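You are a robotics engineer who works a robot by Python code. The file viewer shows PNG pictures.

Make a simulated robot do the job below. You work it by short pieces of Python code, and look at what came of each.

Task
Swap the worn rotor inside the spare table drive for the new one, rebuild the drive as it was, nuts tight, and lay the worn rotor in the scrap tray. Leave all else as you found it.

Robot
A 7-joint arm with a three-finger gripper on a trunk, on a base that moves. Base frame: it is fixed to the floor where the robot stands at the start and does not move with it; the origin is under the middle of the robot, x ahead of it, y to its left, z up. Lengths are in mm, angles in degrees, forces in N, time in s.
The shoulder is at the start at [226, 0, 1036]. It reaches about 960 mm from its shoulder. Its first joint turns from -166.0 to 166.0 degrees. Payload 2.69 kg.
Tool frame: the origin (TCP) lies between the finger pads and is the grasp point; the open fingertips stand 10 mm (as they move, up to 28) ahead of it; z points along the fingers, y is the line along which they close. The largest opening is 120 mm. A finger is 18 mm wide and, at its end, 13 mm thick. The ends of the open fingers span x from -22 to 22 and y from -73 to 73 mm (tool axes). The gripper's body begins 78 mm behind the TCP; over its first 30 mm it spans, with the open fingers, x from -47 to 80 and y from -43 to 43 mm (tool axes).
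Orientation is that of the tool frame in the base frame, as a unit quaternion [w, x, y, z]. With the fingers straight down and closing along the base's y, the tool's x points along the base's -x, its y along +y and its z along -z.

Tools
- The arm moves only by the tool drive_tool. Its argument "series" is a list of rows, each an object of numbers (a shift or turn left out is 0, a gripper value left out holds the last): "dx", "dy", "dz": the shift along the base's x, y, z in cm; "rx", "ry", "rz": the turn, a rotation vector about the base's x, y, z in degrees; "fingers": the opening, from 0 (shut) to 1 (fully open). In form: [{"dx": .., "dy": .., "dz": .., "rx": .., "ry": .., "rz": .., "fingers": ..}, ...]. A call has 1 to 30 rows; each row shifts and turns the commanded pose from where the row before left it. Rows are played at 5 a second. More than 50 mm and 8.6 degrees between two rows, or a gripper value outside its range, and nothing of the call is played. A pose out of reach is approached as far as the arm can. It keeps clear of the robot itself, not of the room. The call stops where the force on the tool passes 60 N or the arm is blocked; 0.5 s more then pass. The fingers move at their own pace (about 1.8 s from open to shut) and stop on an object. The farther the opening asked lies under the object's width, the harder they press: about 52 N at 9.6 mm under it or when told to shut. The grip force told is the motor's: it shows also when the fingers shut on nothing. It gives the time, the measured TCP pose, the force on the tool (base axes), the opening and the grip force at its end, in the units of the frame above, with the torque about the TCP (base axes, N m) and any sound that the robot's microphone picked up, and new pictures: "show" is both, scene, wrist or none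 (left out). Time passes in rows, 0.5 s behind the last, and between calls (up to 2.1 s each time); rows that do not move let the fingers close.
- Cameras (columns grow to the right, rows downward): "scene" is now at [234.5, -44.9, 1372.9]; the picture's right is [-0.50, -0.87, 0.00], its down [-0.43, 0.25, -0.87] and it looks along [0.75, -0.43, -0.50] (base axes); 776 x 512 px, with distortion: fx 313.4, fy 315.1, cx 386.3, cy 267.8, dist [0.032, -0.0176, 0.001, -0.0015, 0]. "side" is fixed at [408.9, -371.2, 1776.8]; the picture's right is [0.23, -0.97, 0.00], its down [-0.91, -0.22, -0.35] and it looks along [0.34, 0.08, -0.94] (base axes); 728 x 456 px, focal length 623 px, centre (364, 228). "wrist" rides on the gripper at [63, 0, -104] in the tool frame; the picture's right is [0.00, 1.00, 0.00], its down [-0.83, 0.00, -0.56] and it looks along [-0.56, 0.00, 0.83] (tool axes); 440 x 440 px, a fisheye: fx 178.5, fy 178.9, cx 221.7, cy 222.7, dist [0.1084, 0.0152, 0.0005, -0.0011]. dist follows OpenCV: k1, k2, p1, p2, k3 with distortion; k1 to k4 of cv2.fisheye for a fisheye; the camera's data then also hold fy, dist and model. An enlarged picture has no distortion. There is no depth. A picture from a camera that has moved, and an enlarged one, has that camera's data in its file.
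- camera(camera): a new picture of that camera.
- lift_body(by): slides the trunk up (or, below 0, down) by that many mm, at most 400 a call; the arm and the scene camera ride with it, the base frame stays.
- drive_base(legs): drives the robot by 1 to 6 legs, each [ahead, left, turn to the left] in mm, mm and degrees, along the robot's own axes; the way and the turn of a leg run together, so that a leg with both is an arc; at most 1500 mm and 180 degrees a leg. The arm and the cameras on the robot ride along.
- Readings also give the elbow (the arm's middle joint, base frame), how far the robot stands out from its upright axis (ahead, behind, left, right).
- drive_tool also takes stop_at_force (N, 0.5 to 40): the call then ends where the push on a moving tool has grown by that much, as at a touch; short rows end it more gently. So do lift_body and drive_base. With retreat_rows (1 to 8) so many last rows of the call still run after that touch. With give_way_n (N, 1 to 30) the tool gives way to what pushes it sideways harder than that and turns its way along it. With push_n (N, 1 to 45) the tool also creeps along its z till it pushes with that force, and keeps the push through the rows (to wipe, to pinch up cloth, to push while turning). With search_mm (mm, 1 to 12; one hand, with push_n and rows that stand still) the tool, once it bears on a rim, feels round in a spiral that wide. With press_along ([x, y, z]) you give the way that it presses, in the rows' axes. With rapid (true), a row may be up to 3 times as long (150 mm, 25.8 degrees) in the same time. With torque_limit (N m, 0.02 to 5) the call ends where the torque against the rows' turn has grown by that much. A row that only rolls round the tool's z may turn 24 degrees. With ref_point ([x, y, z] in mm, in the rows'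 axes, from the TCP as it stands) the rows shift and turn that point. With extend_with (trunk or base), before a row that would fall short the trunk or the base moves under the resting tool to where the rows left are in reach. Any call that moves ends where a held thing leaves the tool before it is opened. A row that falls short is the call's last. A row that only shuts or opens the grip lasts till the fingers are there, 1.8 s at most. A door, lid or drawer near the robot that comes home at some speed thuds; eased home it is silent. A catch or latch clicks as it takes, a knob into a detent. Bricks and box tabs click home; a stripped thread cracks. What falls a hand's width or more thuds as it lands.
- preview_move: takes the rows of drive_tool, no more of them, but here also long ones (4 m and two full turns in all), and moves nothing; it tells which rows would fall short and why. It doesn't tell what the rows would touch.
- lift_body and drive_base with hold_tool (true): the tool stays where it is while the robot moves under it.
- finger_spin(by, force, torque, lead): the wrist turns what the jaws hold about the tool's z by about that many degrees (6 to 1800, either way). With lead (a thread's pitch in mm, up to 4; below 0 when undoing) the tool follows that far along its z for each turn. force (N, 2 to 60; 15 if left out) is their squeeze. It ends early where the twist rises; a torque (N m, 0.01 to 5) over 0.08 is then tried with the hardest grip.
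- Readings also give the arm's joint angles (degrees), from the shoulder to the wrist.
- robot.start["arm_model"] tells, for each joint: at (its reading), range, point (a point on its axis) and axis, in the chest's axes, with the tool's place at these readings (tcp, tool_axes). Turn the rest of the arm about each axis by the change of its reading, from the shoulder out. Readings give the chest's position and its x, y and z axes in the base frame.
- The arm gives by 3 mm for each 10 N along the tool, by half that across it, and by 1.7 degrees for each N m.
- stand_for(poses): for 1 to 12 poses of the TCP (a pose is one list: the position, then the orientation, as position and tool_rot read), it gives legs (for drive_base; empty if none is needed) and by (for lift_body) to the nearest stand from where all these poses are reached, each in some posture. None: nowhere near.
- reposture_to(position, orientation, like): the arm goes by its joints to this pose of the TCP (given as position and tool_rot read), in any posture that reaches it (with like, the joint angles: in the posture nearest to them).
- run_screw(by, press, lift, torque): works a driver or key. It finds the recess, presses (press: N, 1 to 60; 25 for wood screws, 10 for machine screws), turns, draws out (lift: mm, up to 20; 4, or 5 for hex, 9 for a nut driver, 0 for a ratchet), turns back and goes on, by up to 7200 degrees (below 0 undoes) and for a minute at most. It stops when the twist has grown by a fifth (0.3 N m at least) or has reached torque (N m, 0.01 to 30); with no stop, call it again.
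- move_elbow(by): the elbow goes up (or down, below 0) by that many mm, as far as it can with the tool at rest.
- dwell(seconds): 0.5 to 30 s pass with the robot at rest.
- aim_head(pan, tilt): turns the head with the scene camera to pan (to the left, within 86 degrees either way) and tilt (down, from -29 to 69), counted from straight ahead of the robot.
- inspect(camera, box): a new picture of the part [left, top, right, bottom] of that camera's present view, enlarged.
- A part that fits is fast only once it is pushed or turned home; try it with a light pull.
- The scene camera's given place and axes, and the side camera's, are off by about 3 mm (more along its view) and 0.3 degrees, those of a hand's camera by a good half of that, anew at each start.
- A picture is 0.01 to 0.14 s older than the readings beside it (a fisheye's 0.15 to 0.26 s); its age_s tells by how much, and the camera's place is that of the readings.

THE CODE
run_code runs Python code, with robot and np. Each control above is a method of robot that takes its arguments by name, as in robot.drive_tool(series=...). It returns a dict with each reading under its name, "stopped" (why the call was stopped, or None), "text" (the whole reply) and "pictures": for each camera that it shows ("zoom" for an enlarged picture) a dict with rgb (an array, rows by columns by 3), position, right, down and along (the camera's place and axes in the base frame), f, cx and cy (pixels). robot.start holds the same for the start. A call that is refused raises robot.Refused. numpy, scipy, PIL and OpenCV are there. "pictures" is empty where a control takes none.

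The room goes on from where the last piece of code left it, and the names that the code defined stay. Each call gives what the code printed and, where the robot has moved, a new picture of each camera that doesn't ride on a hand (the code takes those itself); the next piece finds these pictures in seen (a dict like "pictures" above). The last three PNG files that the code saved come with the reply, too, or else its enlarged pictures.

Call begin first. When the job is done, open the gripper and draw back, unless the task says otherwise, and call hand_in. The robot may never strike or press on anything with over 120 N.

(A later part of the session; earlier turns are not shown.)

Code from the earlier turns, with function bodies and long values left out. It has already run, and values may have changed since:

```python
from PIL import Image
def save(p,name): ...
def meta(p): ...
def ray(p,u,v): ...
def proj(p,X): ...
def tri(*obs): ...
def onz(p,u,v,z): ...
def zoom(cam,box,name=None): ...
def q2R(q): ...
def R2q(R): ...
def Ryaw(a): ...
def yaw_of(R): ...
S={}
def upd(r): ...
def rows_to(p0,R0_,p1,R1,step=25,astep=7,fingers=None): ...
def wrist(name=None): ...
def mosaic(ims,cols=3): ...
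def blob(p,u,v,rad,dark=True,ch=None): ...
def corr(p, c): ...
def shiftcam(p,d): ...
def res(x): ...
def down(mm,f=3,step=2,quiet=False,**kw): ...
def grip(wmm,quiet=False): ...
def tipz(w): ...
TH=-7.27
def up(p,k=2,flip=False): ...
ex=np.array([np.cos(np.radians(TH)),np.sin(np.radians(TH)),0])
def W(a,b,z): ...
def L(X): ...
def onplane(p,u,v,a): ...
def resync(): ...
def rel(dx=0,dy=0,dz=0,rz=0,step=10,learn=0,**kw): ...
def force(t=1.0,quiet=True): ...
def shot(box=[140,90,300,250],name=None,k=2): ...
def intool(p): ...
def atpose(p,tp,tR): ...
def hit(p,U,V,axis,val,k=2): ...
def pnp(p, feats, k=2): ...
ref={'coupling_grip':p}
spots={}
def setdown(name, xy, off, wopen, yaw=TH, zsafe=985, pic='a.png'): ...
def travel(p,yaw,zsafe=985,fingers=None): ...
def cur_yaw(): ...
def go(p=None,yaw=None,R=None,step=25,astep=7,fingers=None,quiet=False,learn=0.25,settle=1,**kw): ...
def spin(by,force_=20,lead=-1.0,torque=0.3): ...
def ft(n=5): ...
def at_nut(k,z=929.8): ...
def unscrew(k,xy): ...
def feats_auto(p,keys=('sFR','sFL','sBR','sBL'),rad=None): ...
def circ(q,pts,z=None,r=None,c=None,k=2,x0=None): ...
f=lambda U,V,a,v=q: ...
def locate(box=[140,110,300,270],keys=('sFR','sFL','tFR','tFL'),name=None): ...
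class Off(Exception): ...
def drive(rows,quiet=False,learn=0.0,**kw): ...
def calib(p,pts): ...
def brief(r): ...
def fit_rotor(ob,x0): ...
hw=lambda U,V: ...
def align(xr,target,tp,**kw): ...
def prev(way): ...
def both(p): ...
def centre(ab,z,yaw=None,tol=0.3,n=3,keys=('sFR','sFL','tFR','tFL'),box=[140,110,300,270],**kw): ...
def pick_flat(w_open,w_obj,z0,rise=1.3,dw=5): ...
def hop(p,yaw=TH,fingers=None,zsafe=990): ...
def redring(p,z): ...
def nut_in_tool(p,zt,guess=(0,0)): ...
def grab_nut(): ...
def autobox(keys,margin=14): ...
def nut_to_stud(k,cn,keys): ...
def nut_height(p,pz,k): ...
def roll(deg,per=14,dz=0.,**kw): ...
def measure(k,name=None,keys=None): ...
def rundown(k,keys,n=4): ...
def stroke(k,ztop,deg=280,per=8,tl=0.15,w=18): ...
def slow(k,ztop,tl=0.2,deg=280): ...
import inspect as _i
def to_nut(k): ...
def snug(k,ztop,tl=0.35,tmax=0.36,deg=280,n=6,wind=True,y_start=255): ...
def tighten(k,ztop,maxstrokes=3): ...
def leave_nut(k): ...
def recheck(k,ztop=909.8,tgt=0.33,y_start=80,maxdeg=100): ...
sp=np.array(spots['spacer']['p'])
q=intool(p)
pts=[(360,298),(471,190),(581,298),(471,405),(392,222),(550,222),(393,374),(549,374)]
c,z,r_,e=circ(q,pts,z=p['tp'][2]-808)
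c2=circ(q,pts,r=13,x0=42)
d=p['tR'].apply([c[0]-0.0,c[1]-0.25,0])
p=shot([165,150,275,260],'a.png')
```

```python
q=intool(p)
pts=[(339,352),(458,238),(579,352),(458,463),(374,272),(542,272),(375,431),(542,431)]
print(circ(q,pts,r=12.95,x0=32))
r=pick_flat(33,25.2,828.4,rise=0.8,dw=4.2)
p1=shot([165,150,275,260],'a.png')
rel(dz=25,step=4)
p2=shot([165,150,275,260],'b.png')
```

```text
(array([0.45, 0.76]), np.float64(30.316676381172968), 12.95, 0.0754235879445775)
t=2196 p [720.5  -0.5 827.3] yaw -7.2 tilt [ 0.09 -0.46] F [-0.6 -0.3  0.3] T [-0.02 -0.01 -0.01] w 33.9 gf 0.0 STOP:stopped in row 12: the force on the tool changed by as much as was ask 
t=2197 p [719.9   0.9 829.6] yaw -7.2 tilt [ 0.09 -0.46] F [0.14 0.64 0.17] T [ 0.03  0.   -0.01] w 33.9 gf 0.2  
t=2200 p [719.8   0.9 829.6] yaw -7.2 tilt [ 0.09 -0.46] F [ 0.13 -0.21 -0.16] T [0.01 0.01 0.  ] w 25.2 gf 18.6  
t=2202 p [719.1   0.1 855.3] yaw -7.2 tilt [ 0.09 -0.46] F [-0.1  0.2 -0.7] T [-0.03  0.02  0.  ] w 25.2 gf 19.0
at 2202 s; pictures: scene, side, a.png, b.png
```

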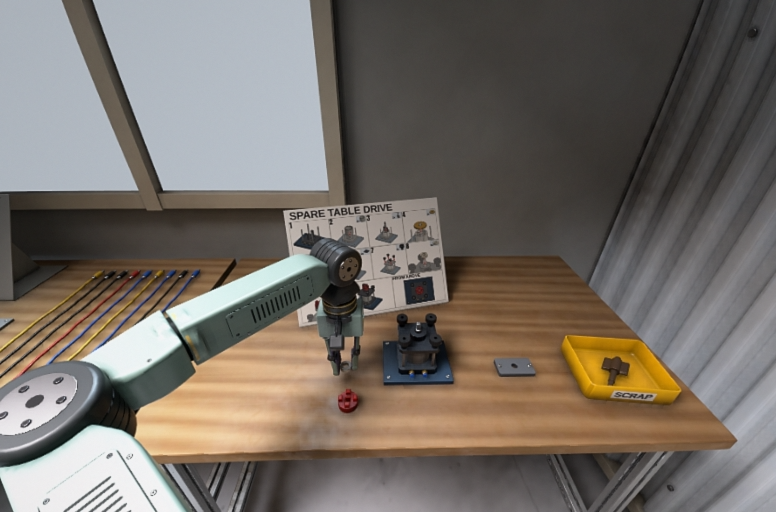

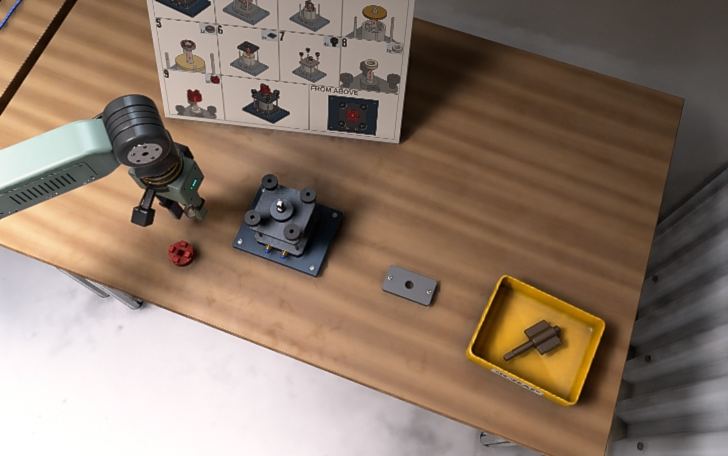

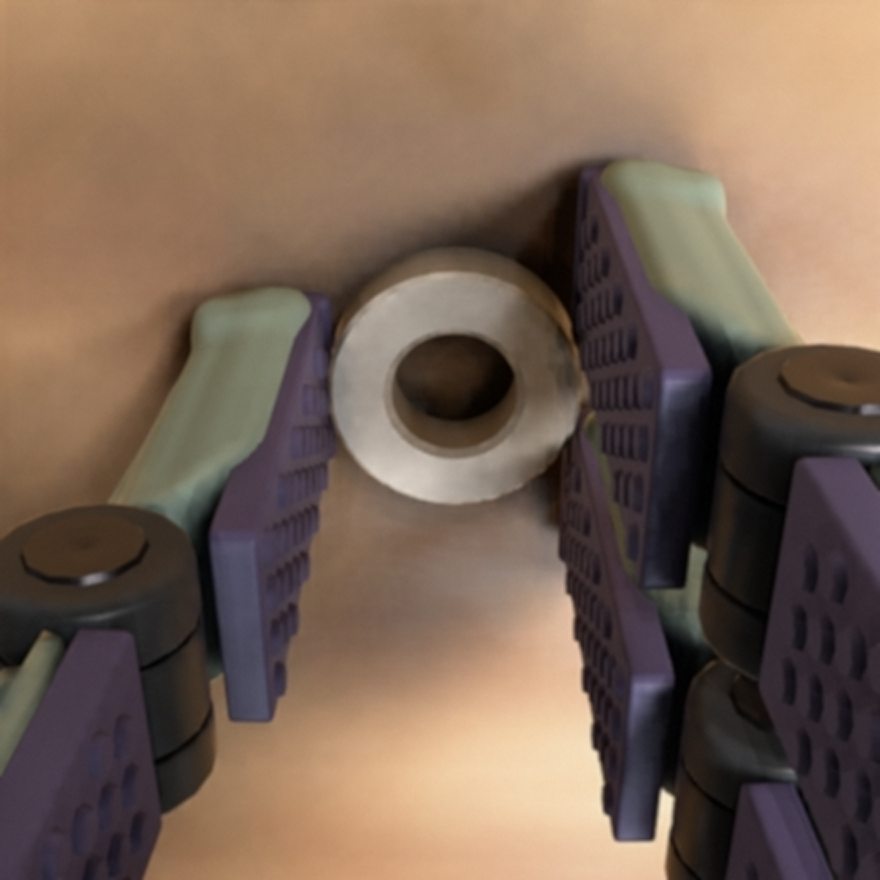

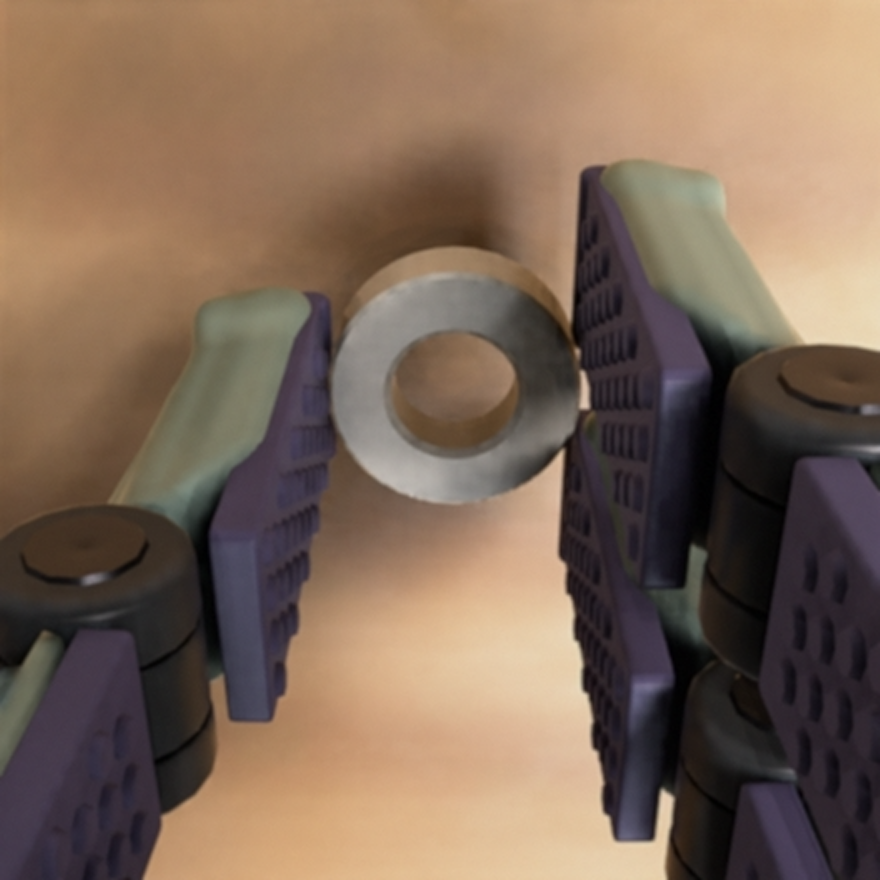

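```python
q=intool(p2)
pts=[(332,392),(455,273),(580,392),(455,504),(368,308),(542,308),(369,472),(542,472)]
cs=circ(q,pts,r=12.95,x0=22); print(cs)
print(circ(q,[(385,393),(455,330),(524,393),(455,457)],z=cs[1]))
hop(W(0.1,-0.3,958),yaw=TH+45,zsafe=985)
p=locate(keys=('sBR','sFL'),box=[150,110,290,250],name='a.png')
pz=shot([165,150,275,260],'b.png')
print(L(ref['spacer_lift']['tp']),L(ref['spacer_grip']['tp']))
```

```text
(array([-0.54,  0.42]), np.float64(22.821162077547125), 12.95, 0.10837554586177575)
(array([-0.57,  0.3 ]), np.float64(22.821162077547125), np.float64(7.20946665537192), 0.009528877015905364)
t=2208 p [ 731.3 -159.4  959.8] yaw 37.7 tilt [-0.58 -0.08] F [-0.7 -0.4 -0.7] T [-0.02  0.01 -0.01] w 25.2 gf 18.8  
seen [ -0.62  -0.93 959.82] err 0.03 read [ -0.46  -0.75 960.3 ] cmd [  0.01  -0.41 958.45] [(114, 319), (765, 410)]
[  0.34   0.05 956.5 ] [ -0.01  -0.39 929.2 ]
at 2210 s; pictures: scene, side, a.png, b.png
```

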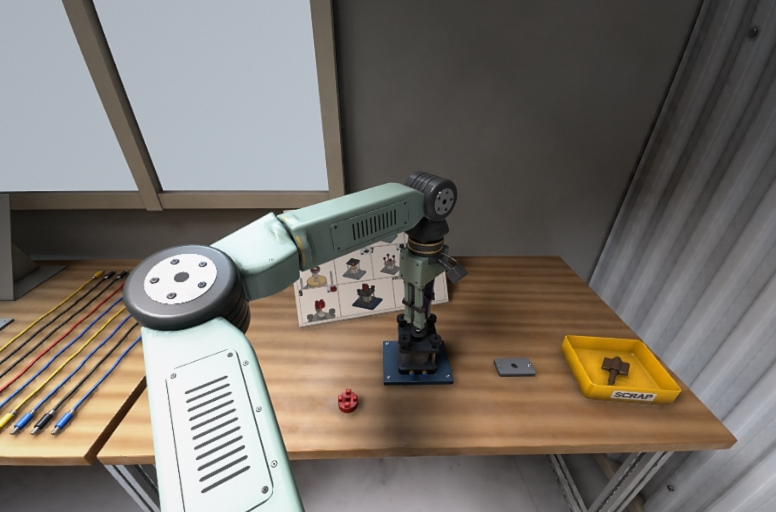

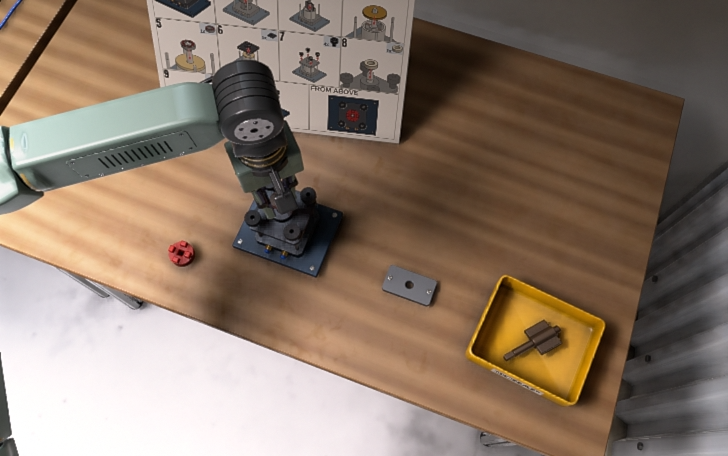

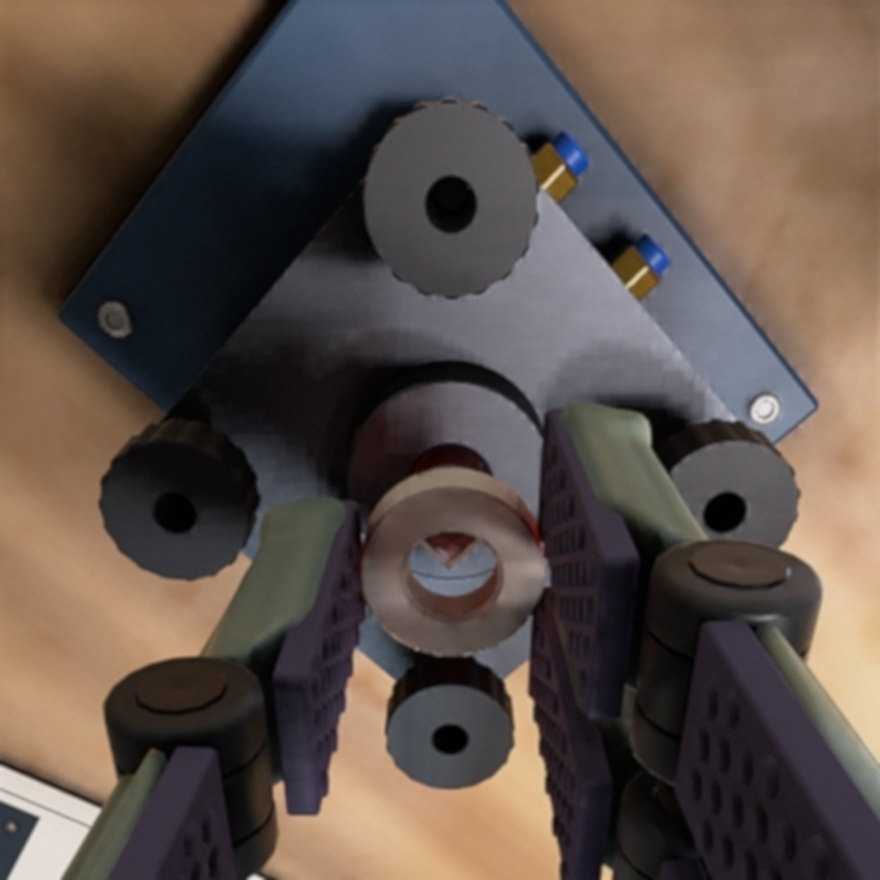

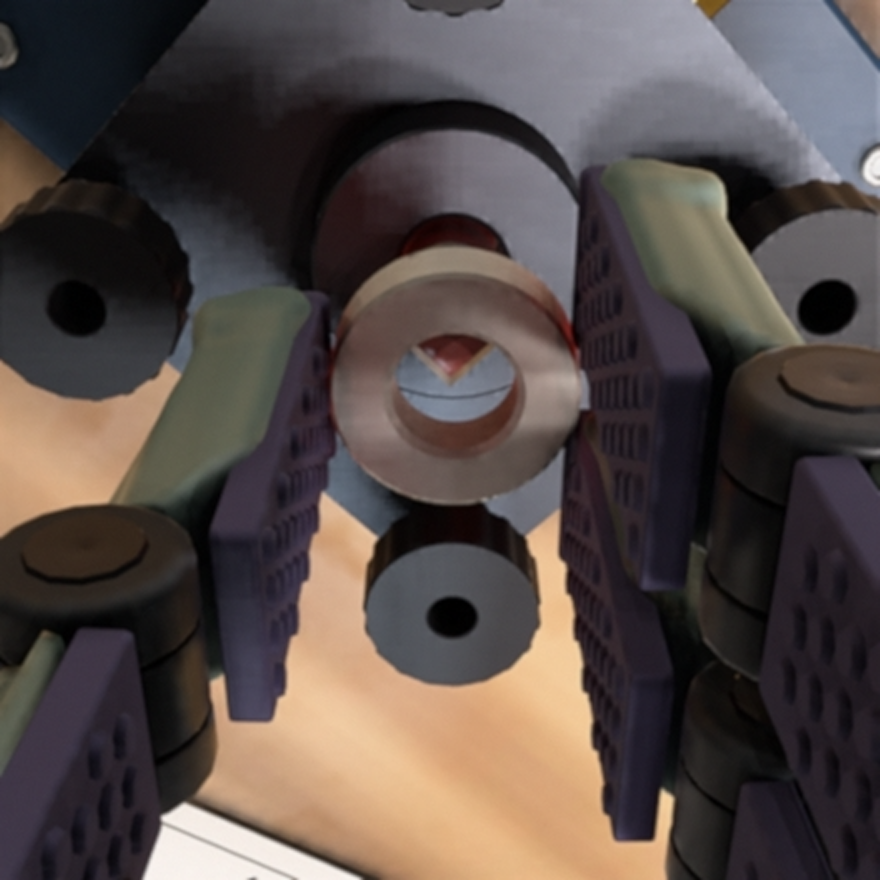

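```python
rel(dz=-4.5,step=2,quiet=True,stop_at_force=3)
p=centre((0.3,-0.5),954,keys=('sBR','sFL'),box=[150,110,290,250],n=4,tol=0.35)
r=down(10,f=3,step=1)
p=locate(keys=('sBR','sFL'),box=[150,110,290,250])
pz=shot([165,150,275,260],'b.png')
```

```text
seen [ -0.55  -0.94 955.85] err 0.04 read [  0.09  -0.38 955.8 ] cmd [  0.01  -0.41 953.95] [(110, 323), (770, 414)]
seen [  0.4    0.04 955.98] err 0.02 read [  0.57   0.59 956.2 ] cmd [  0.86   0.03 953.95] [(109, 316), (770, 408)]
seen [  0.4   -0.98 955.7 ] err 0.05 read [ -0.14  -1.72 954.9 ] cmd [  0.76  -0.51 953.95] [(112, 319), (773, 411)]
seen [  0.36  -0.07 956.08] err 0.07 read [  0.73  -0.6  957.4 ] cmd [  0.66  -0.03 953.95] [(109, 317), (770, 409)]
seen [  0.4   -0.97 955.79] err 0.03 read [  0.16  -0.88 956.  ] cmd [  0.6   -0.45 953.95] [(112, 320), (773, 411)]
t=2217 p [ 731.4 -158.8  945. ] yaw 37.7 tilt [-0.58 -0.08] F [ 0.4 -0.2  0.8] T [ 0.    0.   -0.03] w 25.2 gf 18.8  
seen [ -0.35  -0.69 945.83] err 0.04 read [ -0.24  -0.12 945.1 ] cmd [  0.6   -0.45 943.95] [(97, 331), (781, 424)]
at 2218 s; pictures: scene, side, b.png
```

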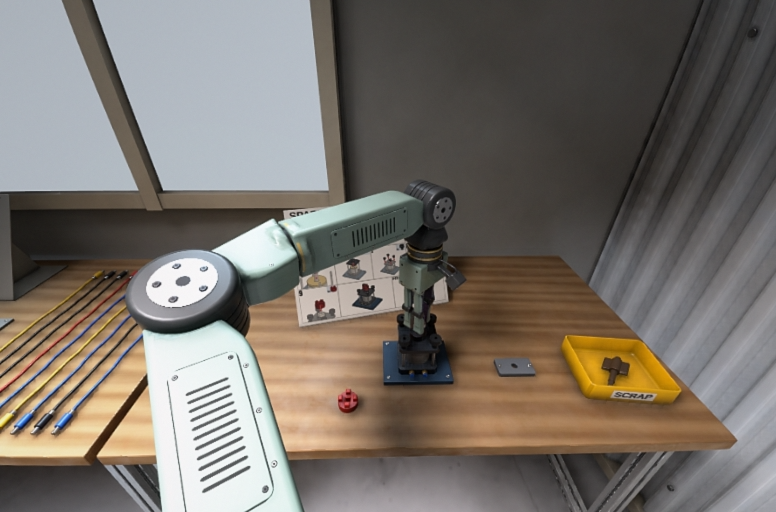

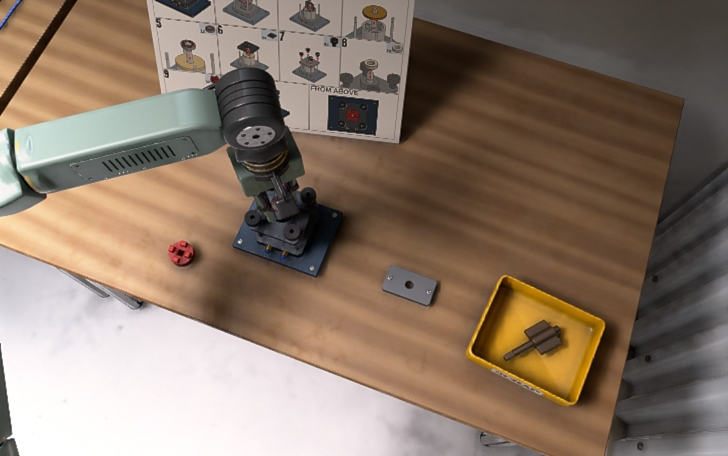

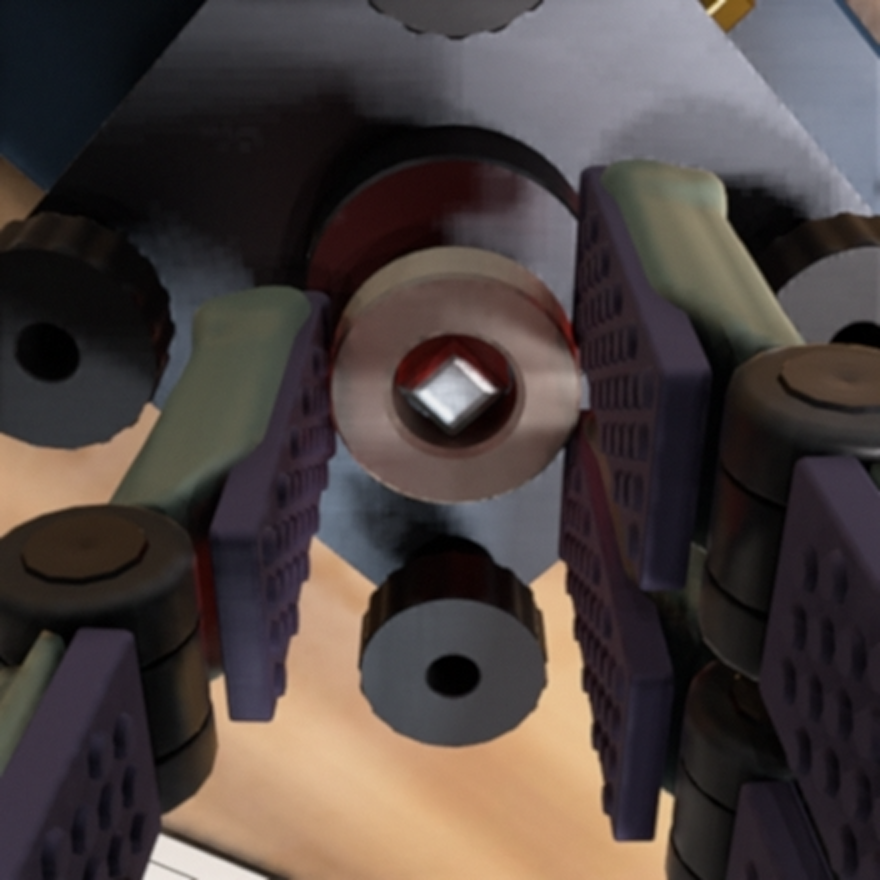

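```python
d=0.4*np.array([*ex[:2],0]) if len(ex)>=2 else 0
rel(d[0],d[1],0,quiet=True)
r=down(12,f=3,step=1)
if not r['stopped']: r=down(7,f=3,step=0.5)
print(ft(2))
p=locate(keys=('sBR','sFL'),box=[150,110,290,250])
pz=shot([165,150,275,260],'b.png')
```

```text
t=2222 p [ 732.2 -159.2  932.5] yaw 37.7 tilt [-0.47 -0.04] F [0.1 0.6 0.3] T [ 0.03 -0.02 -0.01] w 25.2 gf 18.8  
t=2225 p [ 731.3 -158.4  929.9] yaw 37.8 tilt [-0.47 -0.04] F [-0.1  0.7  0.5] T [ 0.   -0.01  0.02] w 25.2 gf 18.6 STOP:stopped in row 14: the force on the tool changed by as much as was ask 
(array([-0.14,  0.09,  0.48]), array([ 0.03, -0.01,  0.01]))
seen [  0.01  -0.53 928.67] err 0.09 read [ -0.29   0.28 929.9 ] cmd [ -0.39   0.26 929.9 ] [(73, 345), (804, 445)]
at 2227 s; pictures: scene, side, b.png
```

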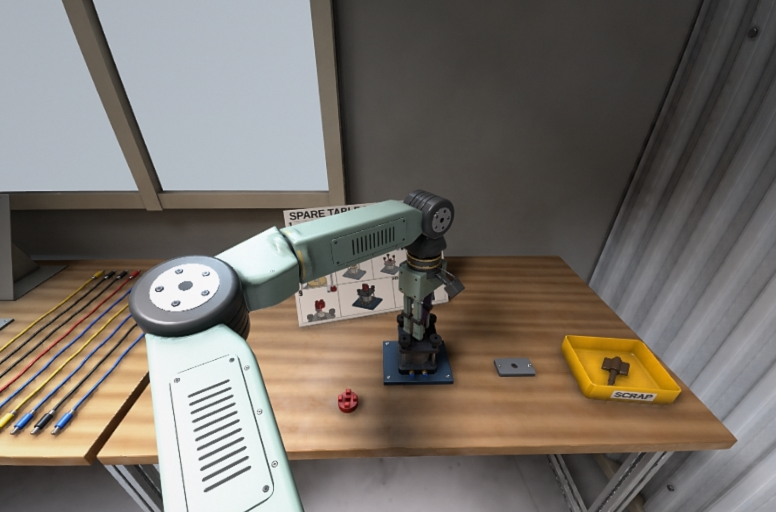

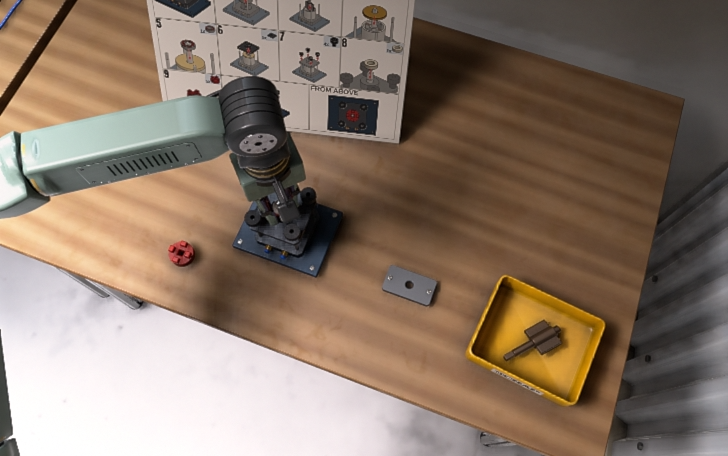

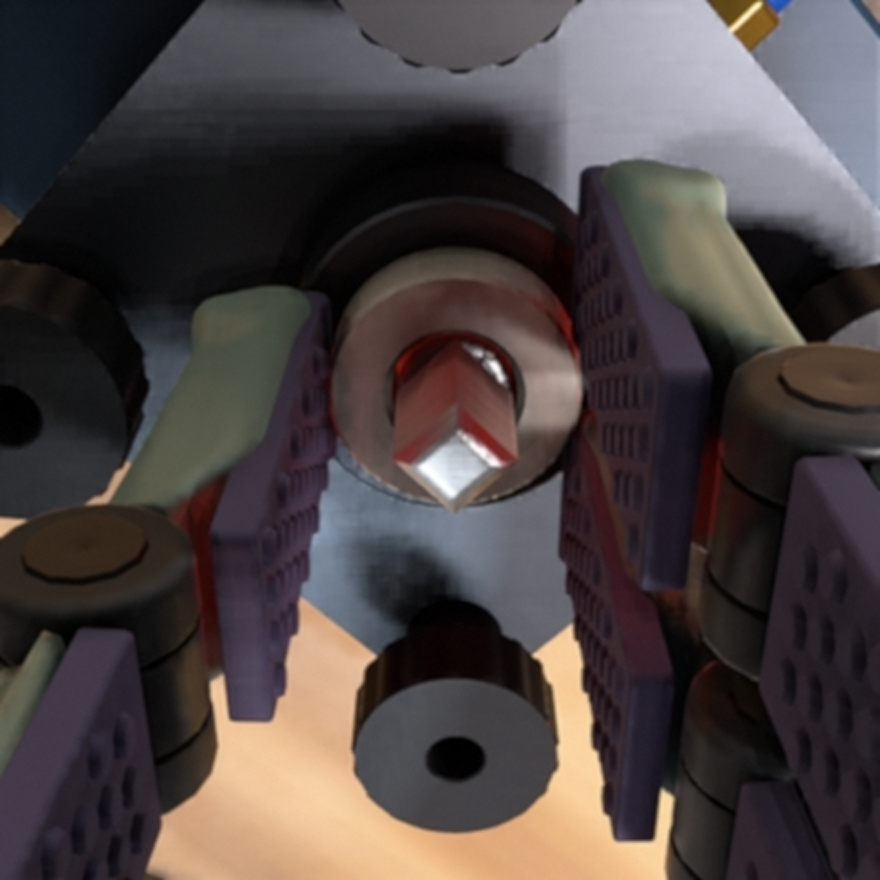

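```python
grip(27,True); grip(31)
rel(dz=30,step=3,stop_at_force=4)
go(W(0.1,-0.3,960),yaw=TH,fingers=48/120,astep=6)
p=locate(keys=('sFR','sFL'),box=[140,110,300,270])
ps=shot([190,165,250,225],'a.png')
ps['fp']=p['fp']; ps['fR']=p['fR']
Image.fromarray(up(ref['coupling_grip'])).save('b.png')
Image.fromarray(up(ref['coupling_lift'])).save('c.png')
print(L(ref['coupling_grip']['tp']),L(ref['coupling_lift']['tp']))
```

```text
t=2230 p [ 731.4 -158.4  929.9] yaw 37.8 tilt [-0.47 -0.04] F [-0.56 -0.06  0.05] T [ 0.02 -0.01  0.05] w 30.8 gf 0.1  
t=2232 p [ 732.4 -158.5  958.4] yaw 37.7 tilt [-0.4   0.11] F [-0.2 -0.6  0.4] T [-0.02 -0.03  0.01] w 31.2 gf 0.1  
t=2234 p [ 731.6 -160.1  959.9] yaw -7.3 tilt [-0.11  0.01] F [0.2 0.3 0.7] T [0.02 0.03 0.  ] w 48.1 gf 0.0  
seen [  1.1   -2.13 958.85] err 0.09 read [  0.12  -1.39 959.9 ] cmd [  0.11  -0.57 959.98] [(201, 111), (714, 113)]
[  0.85  -0.79 940.6 ] [  1.42  -0.51 960.4 ]
at 2235 s; pictures: scene, side, a.png, b.png, c.png
```

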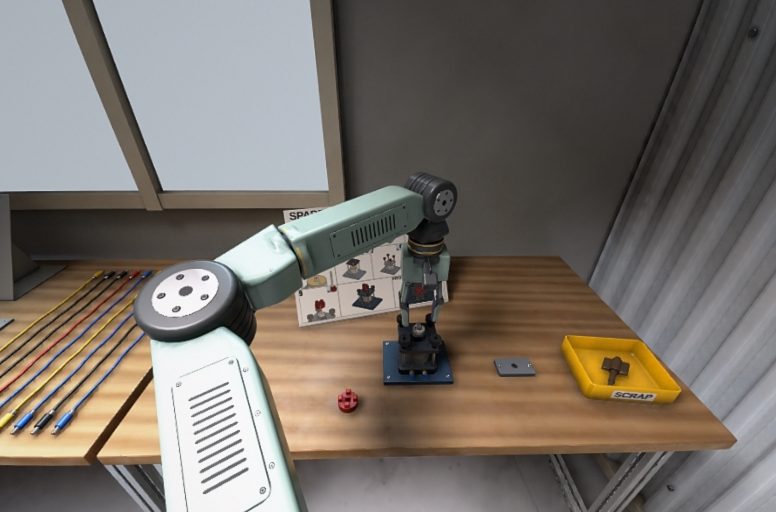

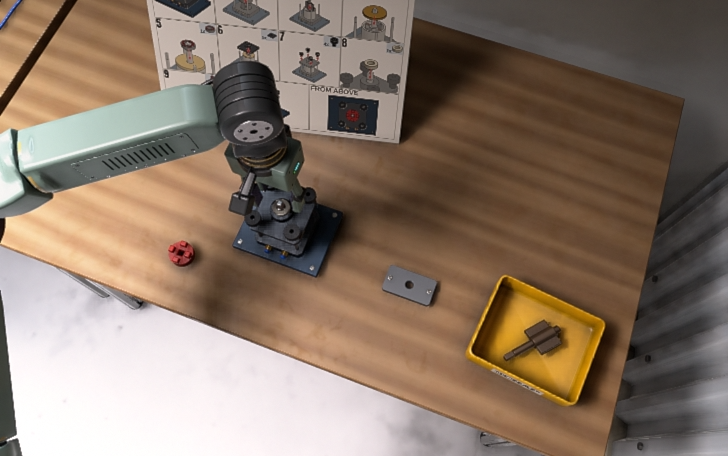

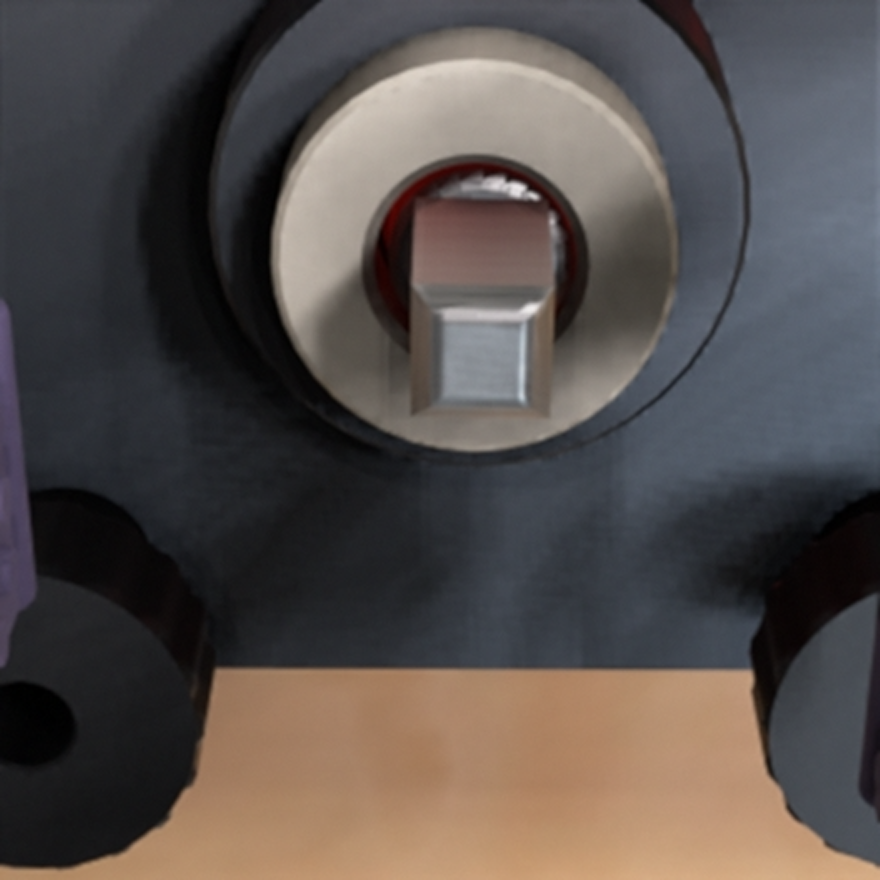

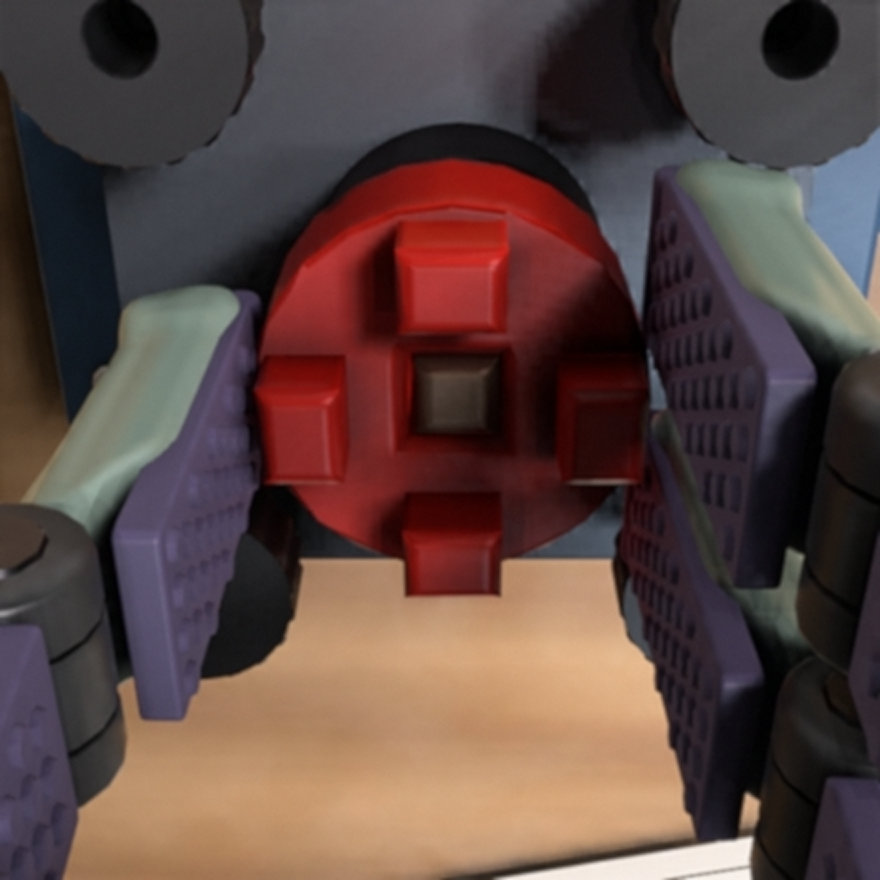

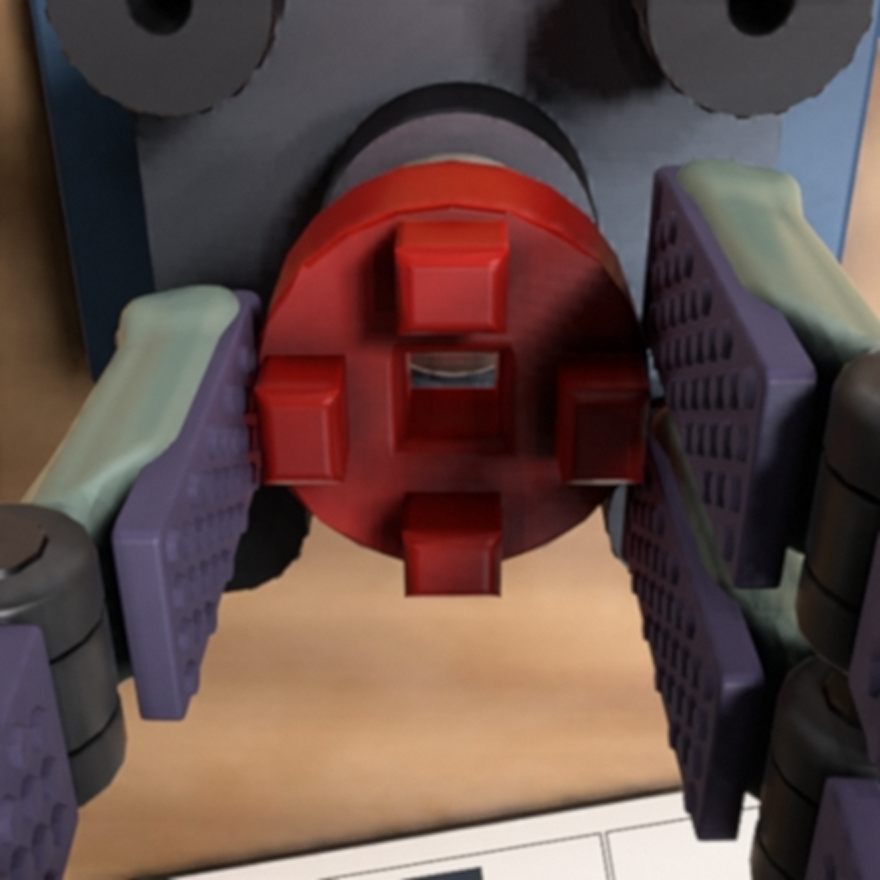

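```python
q=atpose(ps,ps['fp'],ps['fR'])
for z in (918.5,919.5,920.5):
    X=np.array([L(hit(q,U,V,2,z)) for U,V in [(411,284),(556,287),(551,416),(411,414)]]); print(z,X[:,:2].tolist(),X.mean(0))
sp_=circ(q,[(272,255),(475,59),(678,255),(475,452)],r=12.95,x0=907); print(L([*sp_[0],sp_[1]]),sp_[3])
cpn=np.array(spots['coupling']['p'])
hop([cpn[0],cpn[1],862],yaw=TH,fingers=48/120,zsafe=980)
p=shot([165,150,275,260],'a.png')
```

```text
918.5 [[-3.258633295132535, -5.014070540391868], [-3.088708992144822, 3.631180916699759], [5.210302546518323, 3.5123554225173788], [5.093741000274714, -5.088031875598759]] [  0.99  -0.74 918.5 ]
919.5 [[-3.6438658101248924, -4.995342311716554], [-3.4751164974440147, 3.5901290757541746], [4.76650914677429, 3.4721252345162275], [4.650753598757992, -5.068792220067908]] [  0.57  -0.75 919.5 ]
920.5 [[-4.02909832511714, -4.976614083041197], [-3.8615240027430944, 3.549077234808605], [4.322715747030143, 3.4318950465150615], [4.207766197241272, -5.049552564537057]] [  0.16  -0.76 920.5 ]
[ -0.54  -1.13 908.02] 0.046603669743229804
t=2241 p [650.3  -1.7 860.5] yaw -7.2 tilt [-0.11  0.12] F [ 0.6 -0.2  0.3] T [-0.02  0.03  0.02] w 48.1 gf 0.0
at 2241 s; pictures: scene, side, a.png
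```

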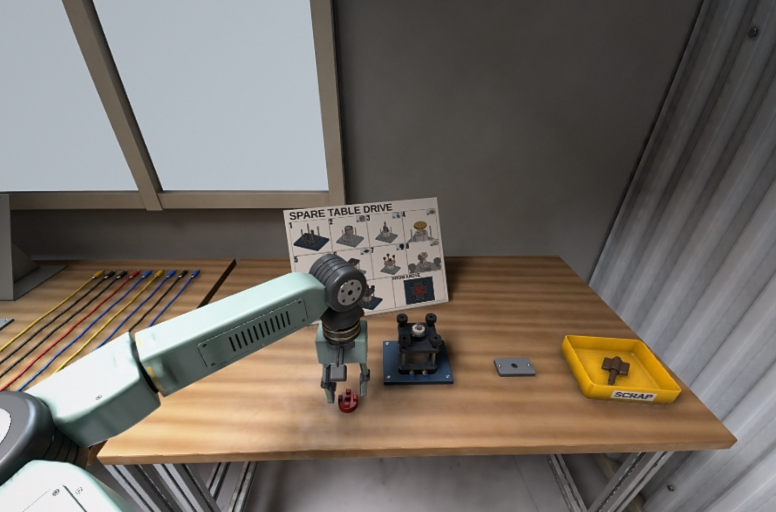

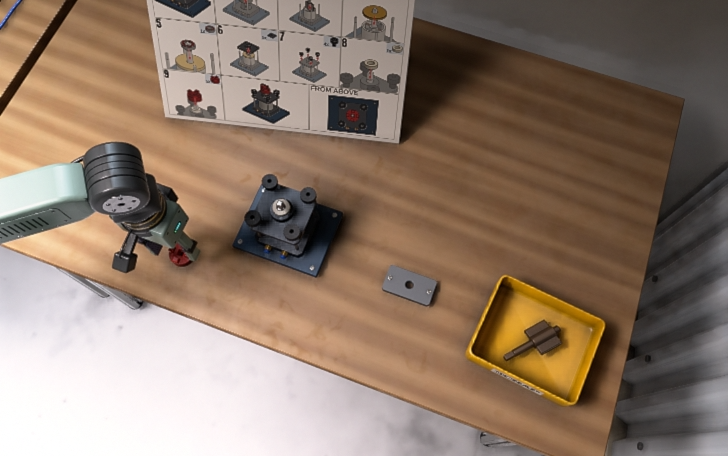

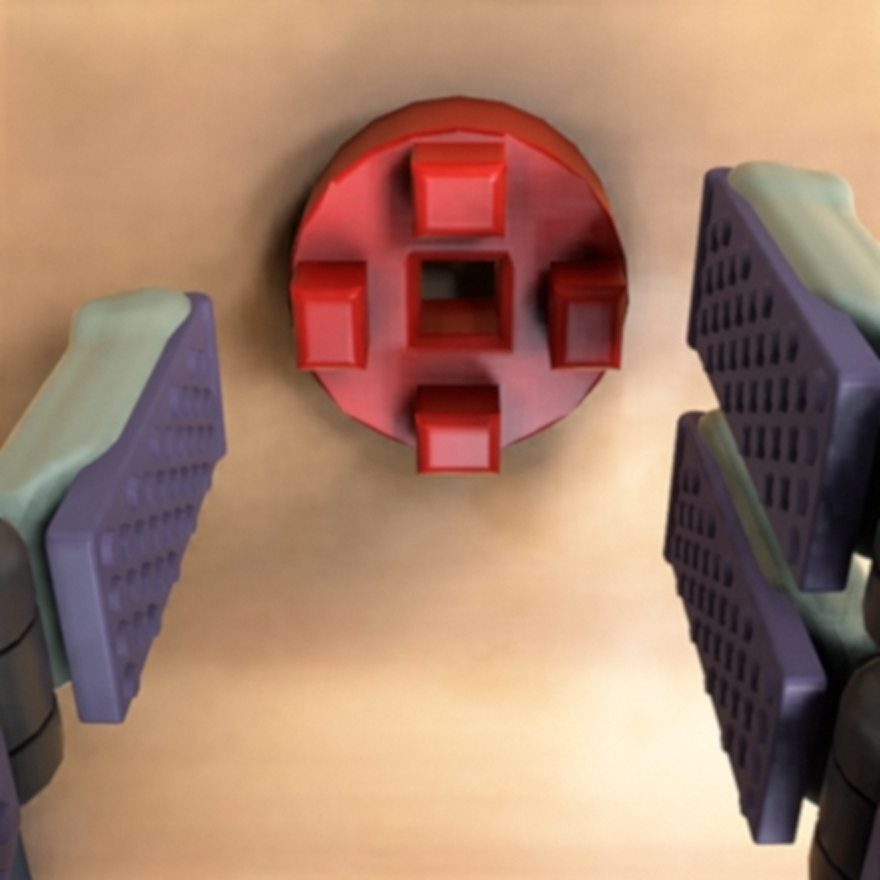

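```python
q=intool(p)
X=np.array([hit(q,U,V,2,p['tp'][2]-814.2) for U,V in [(407,252),(512,252),(511,351),(408,350)]]); print(X,X.mean(0))
c=X.mean(0)
qr=intool(ref['coupling_lift'])
for z in (19,20,21):
    Xr=np.array([hit(qr,U,V,2,z) for U,V in [(391,345),(515,345),(512,451),(394,450)]]); print(z,Xr.mean(0),np.ptp(Xr,axis=0))
d=p['tR'].apply([c[0]-0.0,c[1]-0.25,0]); print(d)
rel(d[0],d[1],0,quiet=True)
go([S['cp'][0],S['cp'][1],834.0],step=3,learn=0,stop_at_force=3)
p=shot([165,150,275,260],'a.png')
Image.fromarray(up(spots['coupling']['rel'])).save('b.png')
```

```text
[[ 6.28 -5.17 46.4 ]
 [ 6.31  6.94 46.4 ]
 [-5.98  7.15 46.4 ]
 [-5.88 -5.26 46.4 ]] [ 0.18  0.92 46.4 ]
19 [ 0.85  0.15 19.  ] [11.73 12.2   0.  ]
20 [ 0.37  0.15 20.  ] [11.83 12.3   0.  ]
21 [-0.11  0.15 21.  ] [11.92 12.4   0.  ]
[-0.1   0.68  0.  ]
t=2244 p [649.8   0.5 832.6] yaw -7.2 tilt [-0.11  0.12] F [0.  0.  0.5] T [-0.01  0.    0.02] w 48.1 gf 0.0
at 2245 s; pictures: scene, side, a.png, b.png
```

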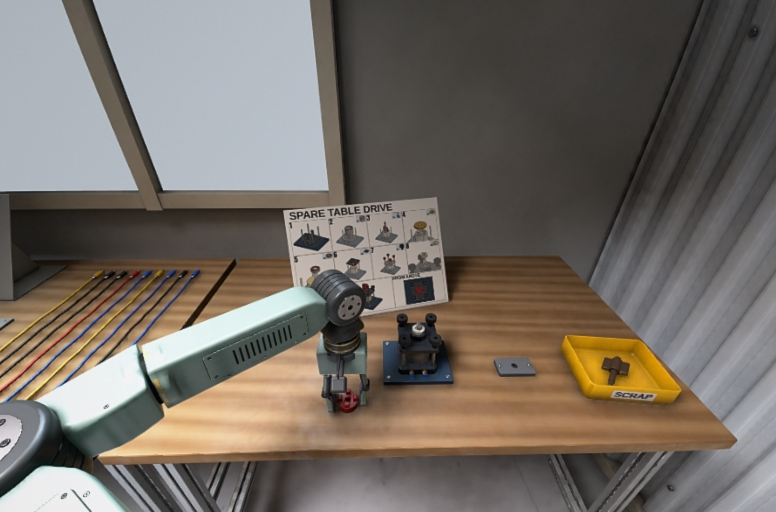

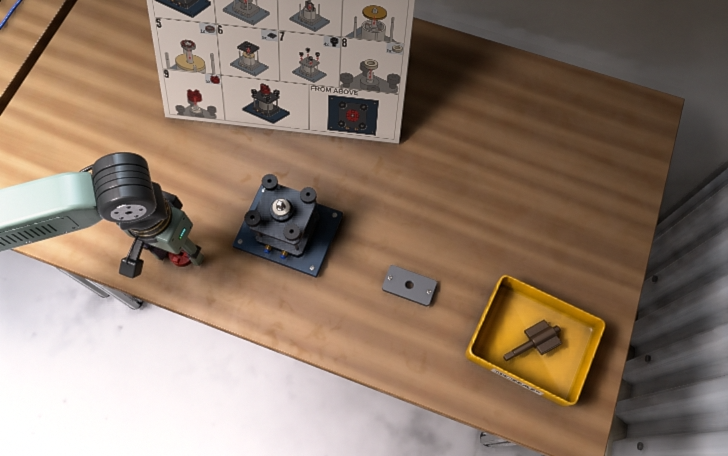

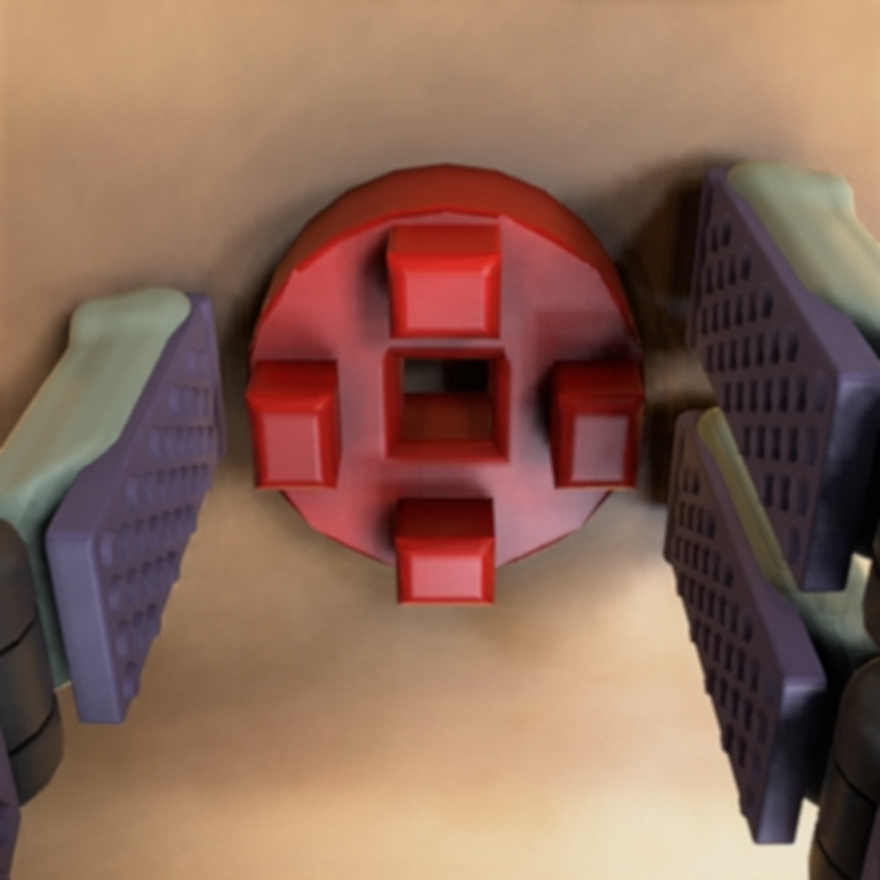

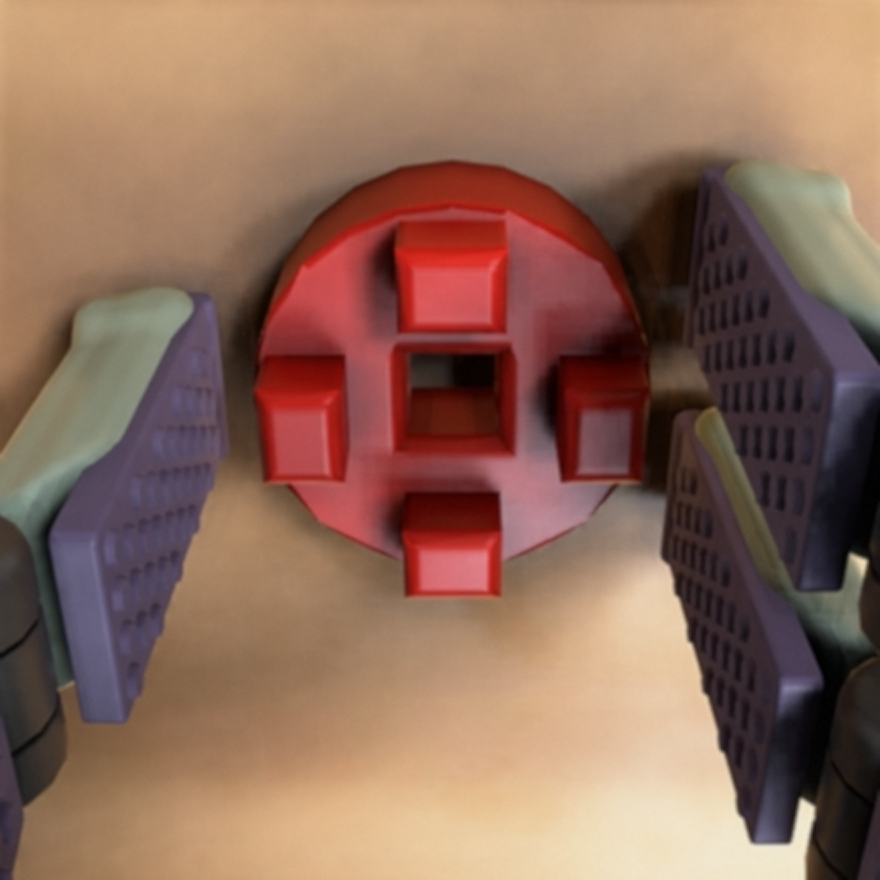

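```python
rel(0,-0.5,1.5,quiet=True)
p=shot([165,150,275,260])
grip(41.5,True); grip(35)
p1=shot([165,150,275,260],'a.png')
rel(dz=25,step=4)
p2=shot([165,150,275,260],'b.png'); held_c=p2
print(p1['tp'])
```

```text
t=2248 p [650.6   1.1 834.7] yaw -7.2 tilt [-0.11  0.12] F [ 0.34 -0.22  0.48] T [ 0.05 -0.01  0.03] w 39.5 gf 18.2  
t=2251 p [649.7  -0.9 858.2] yaw -7.2 tilt [-0.11  0.12] F [ 0.6 -0.7  0.2] T [-0.01  0.01  0.01] w 39.5 gf 17.6  
[650.6   1.1 834.7]
at 2251 s; pictures: scene, side, a.png, b.png
```

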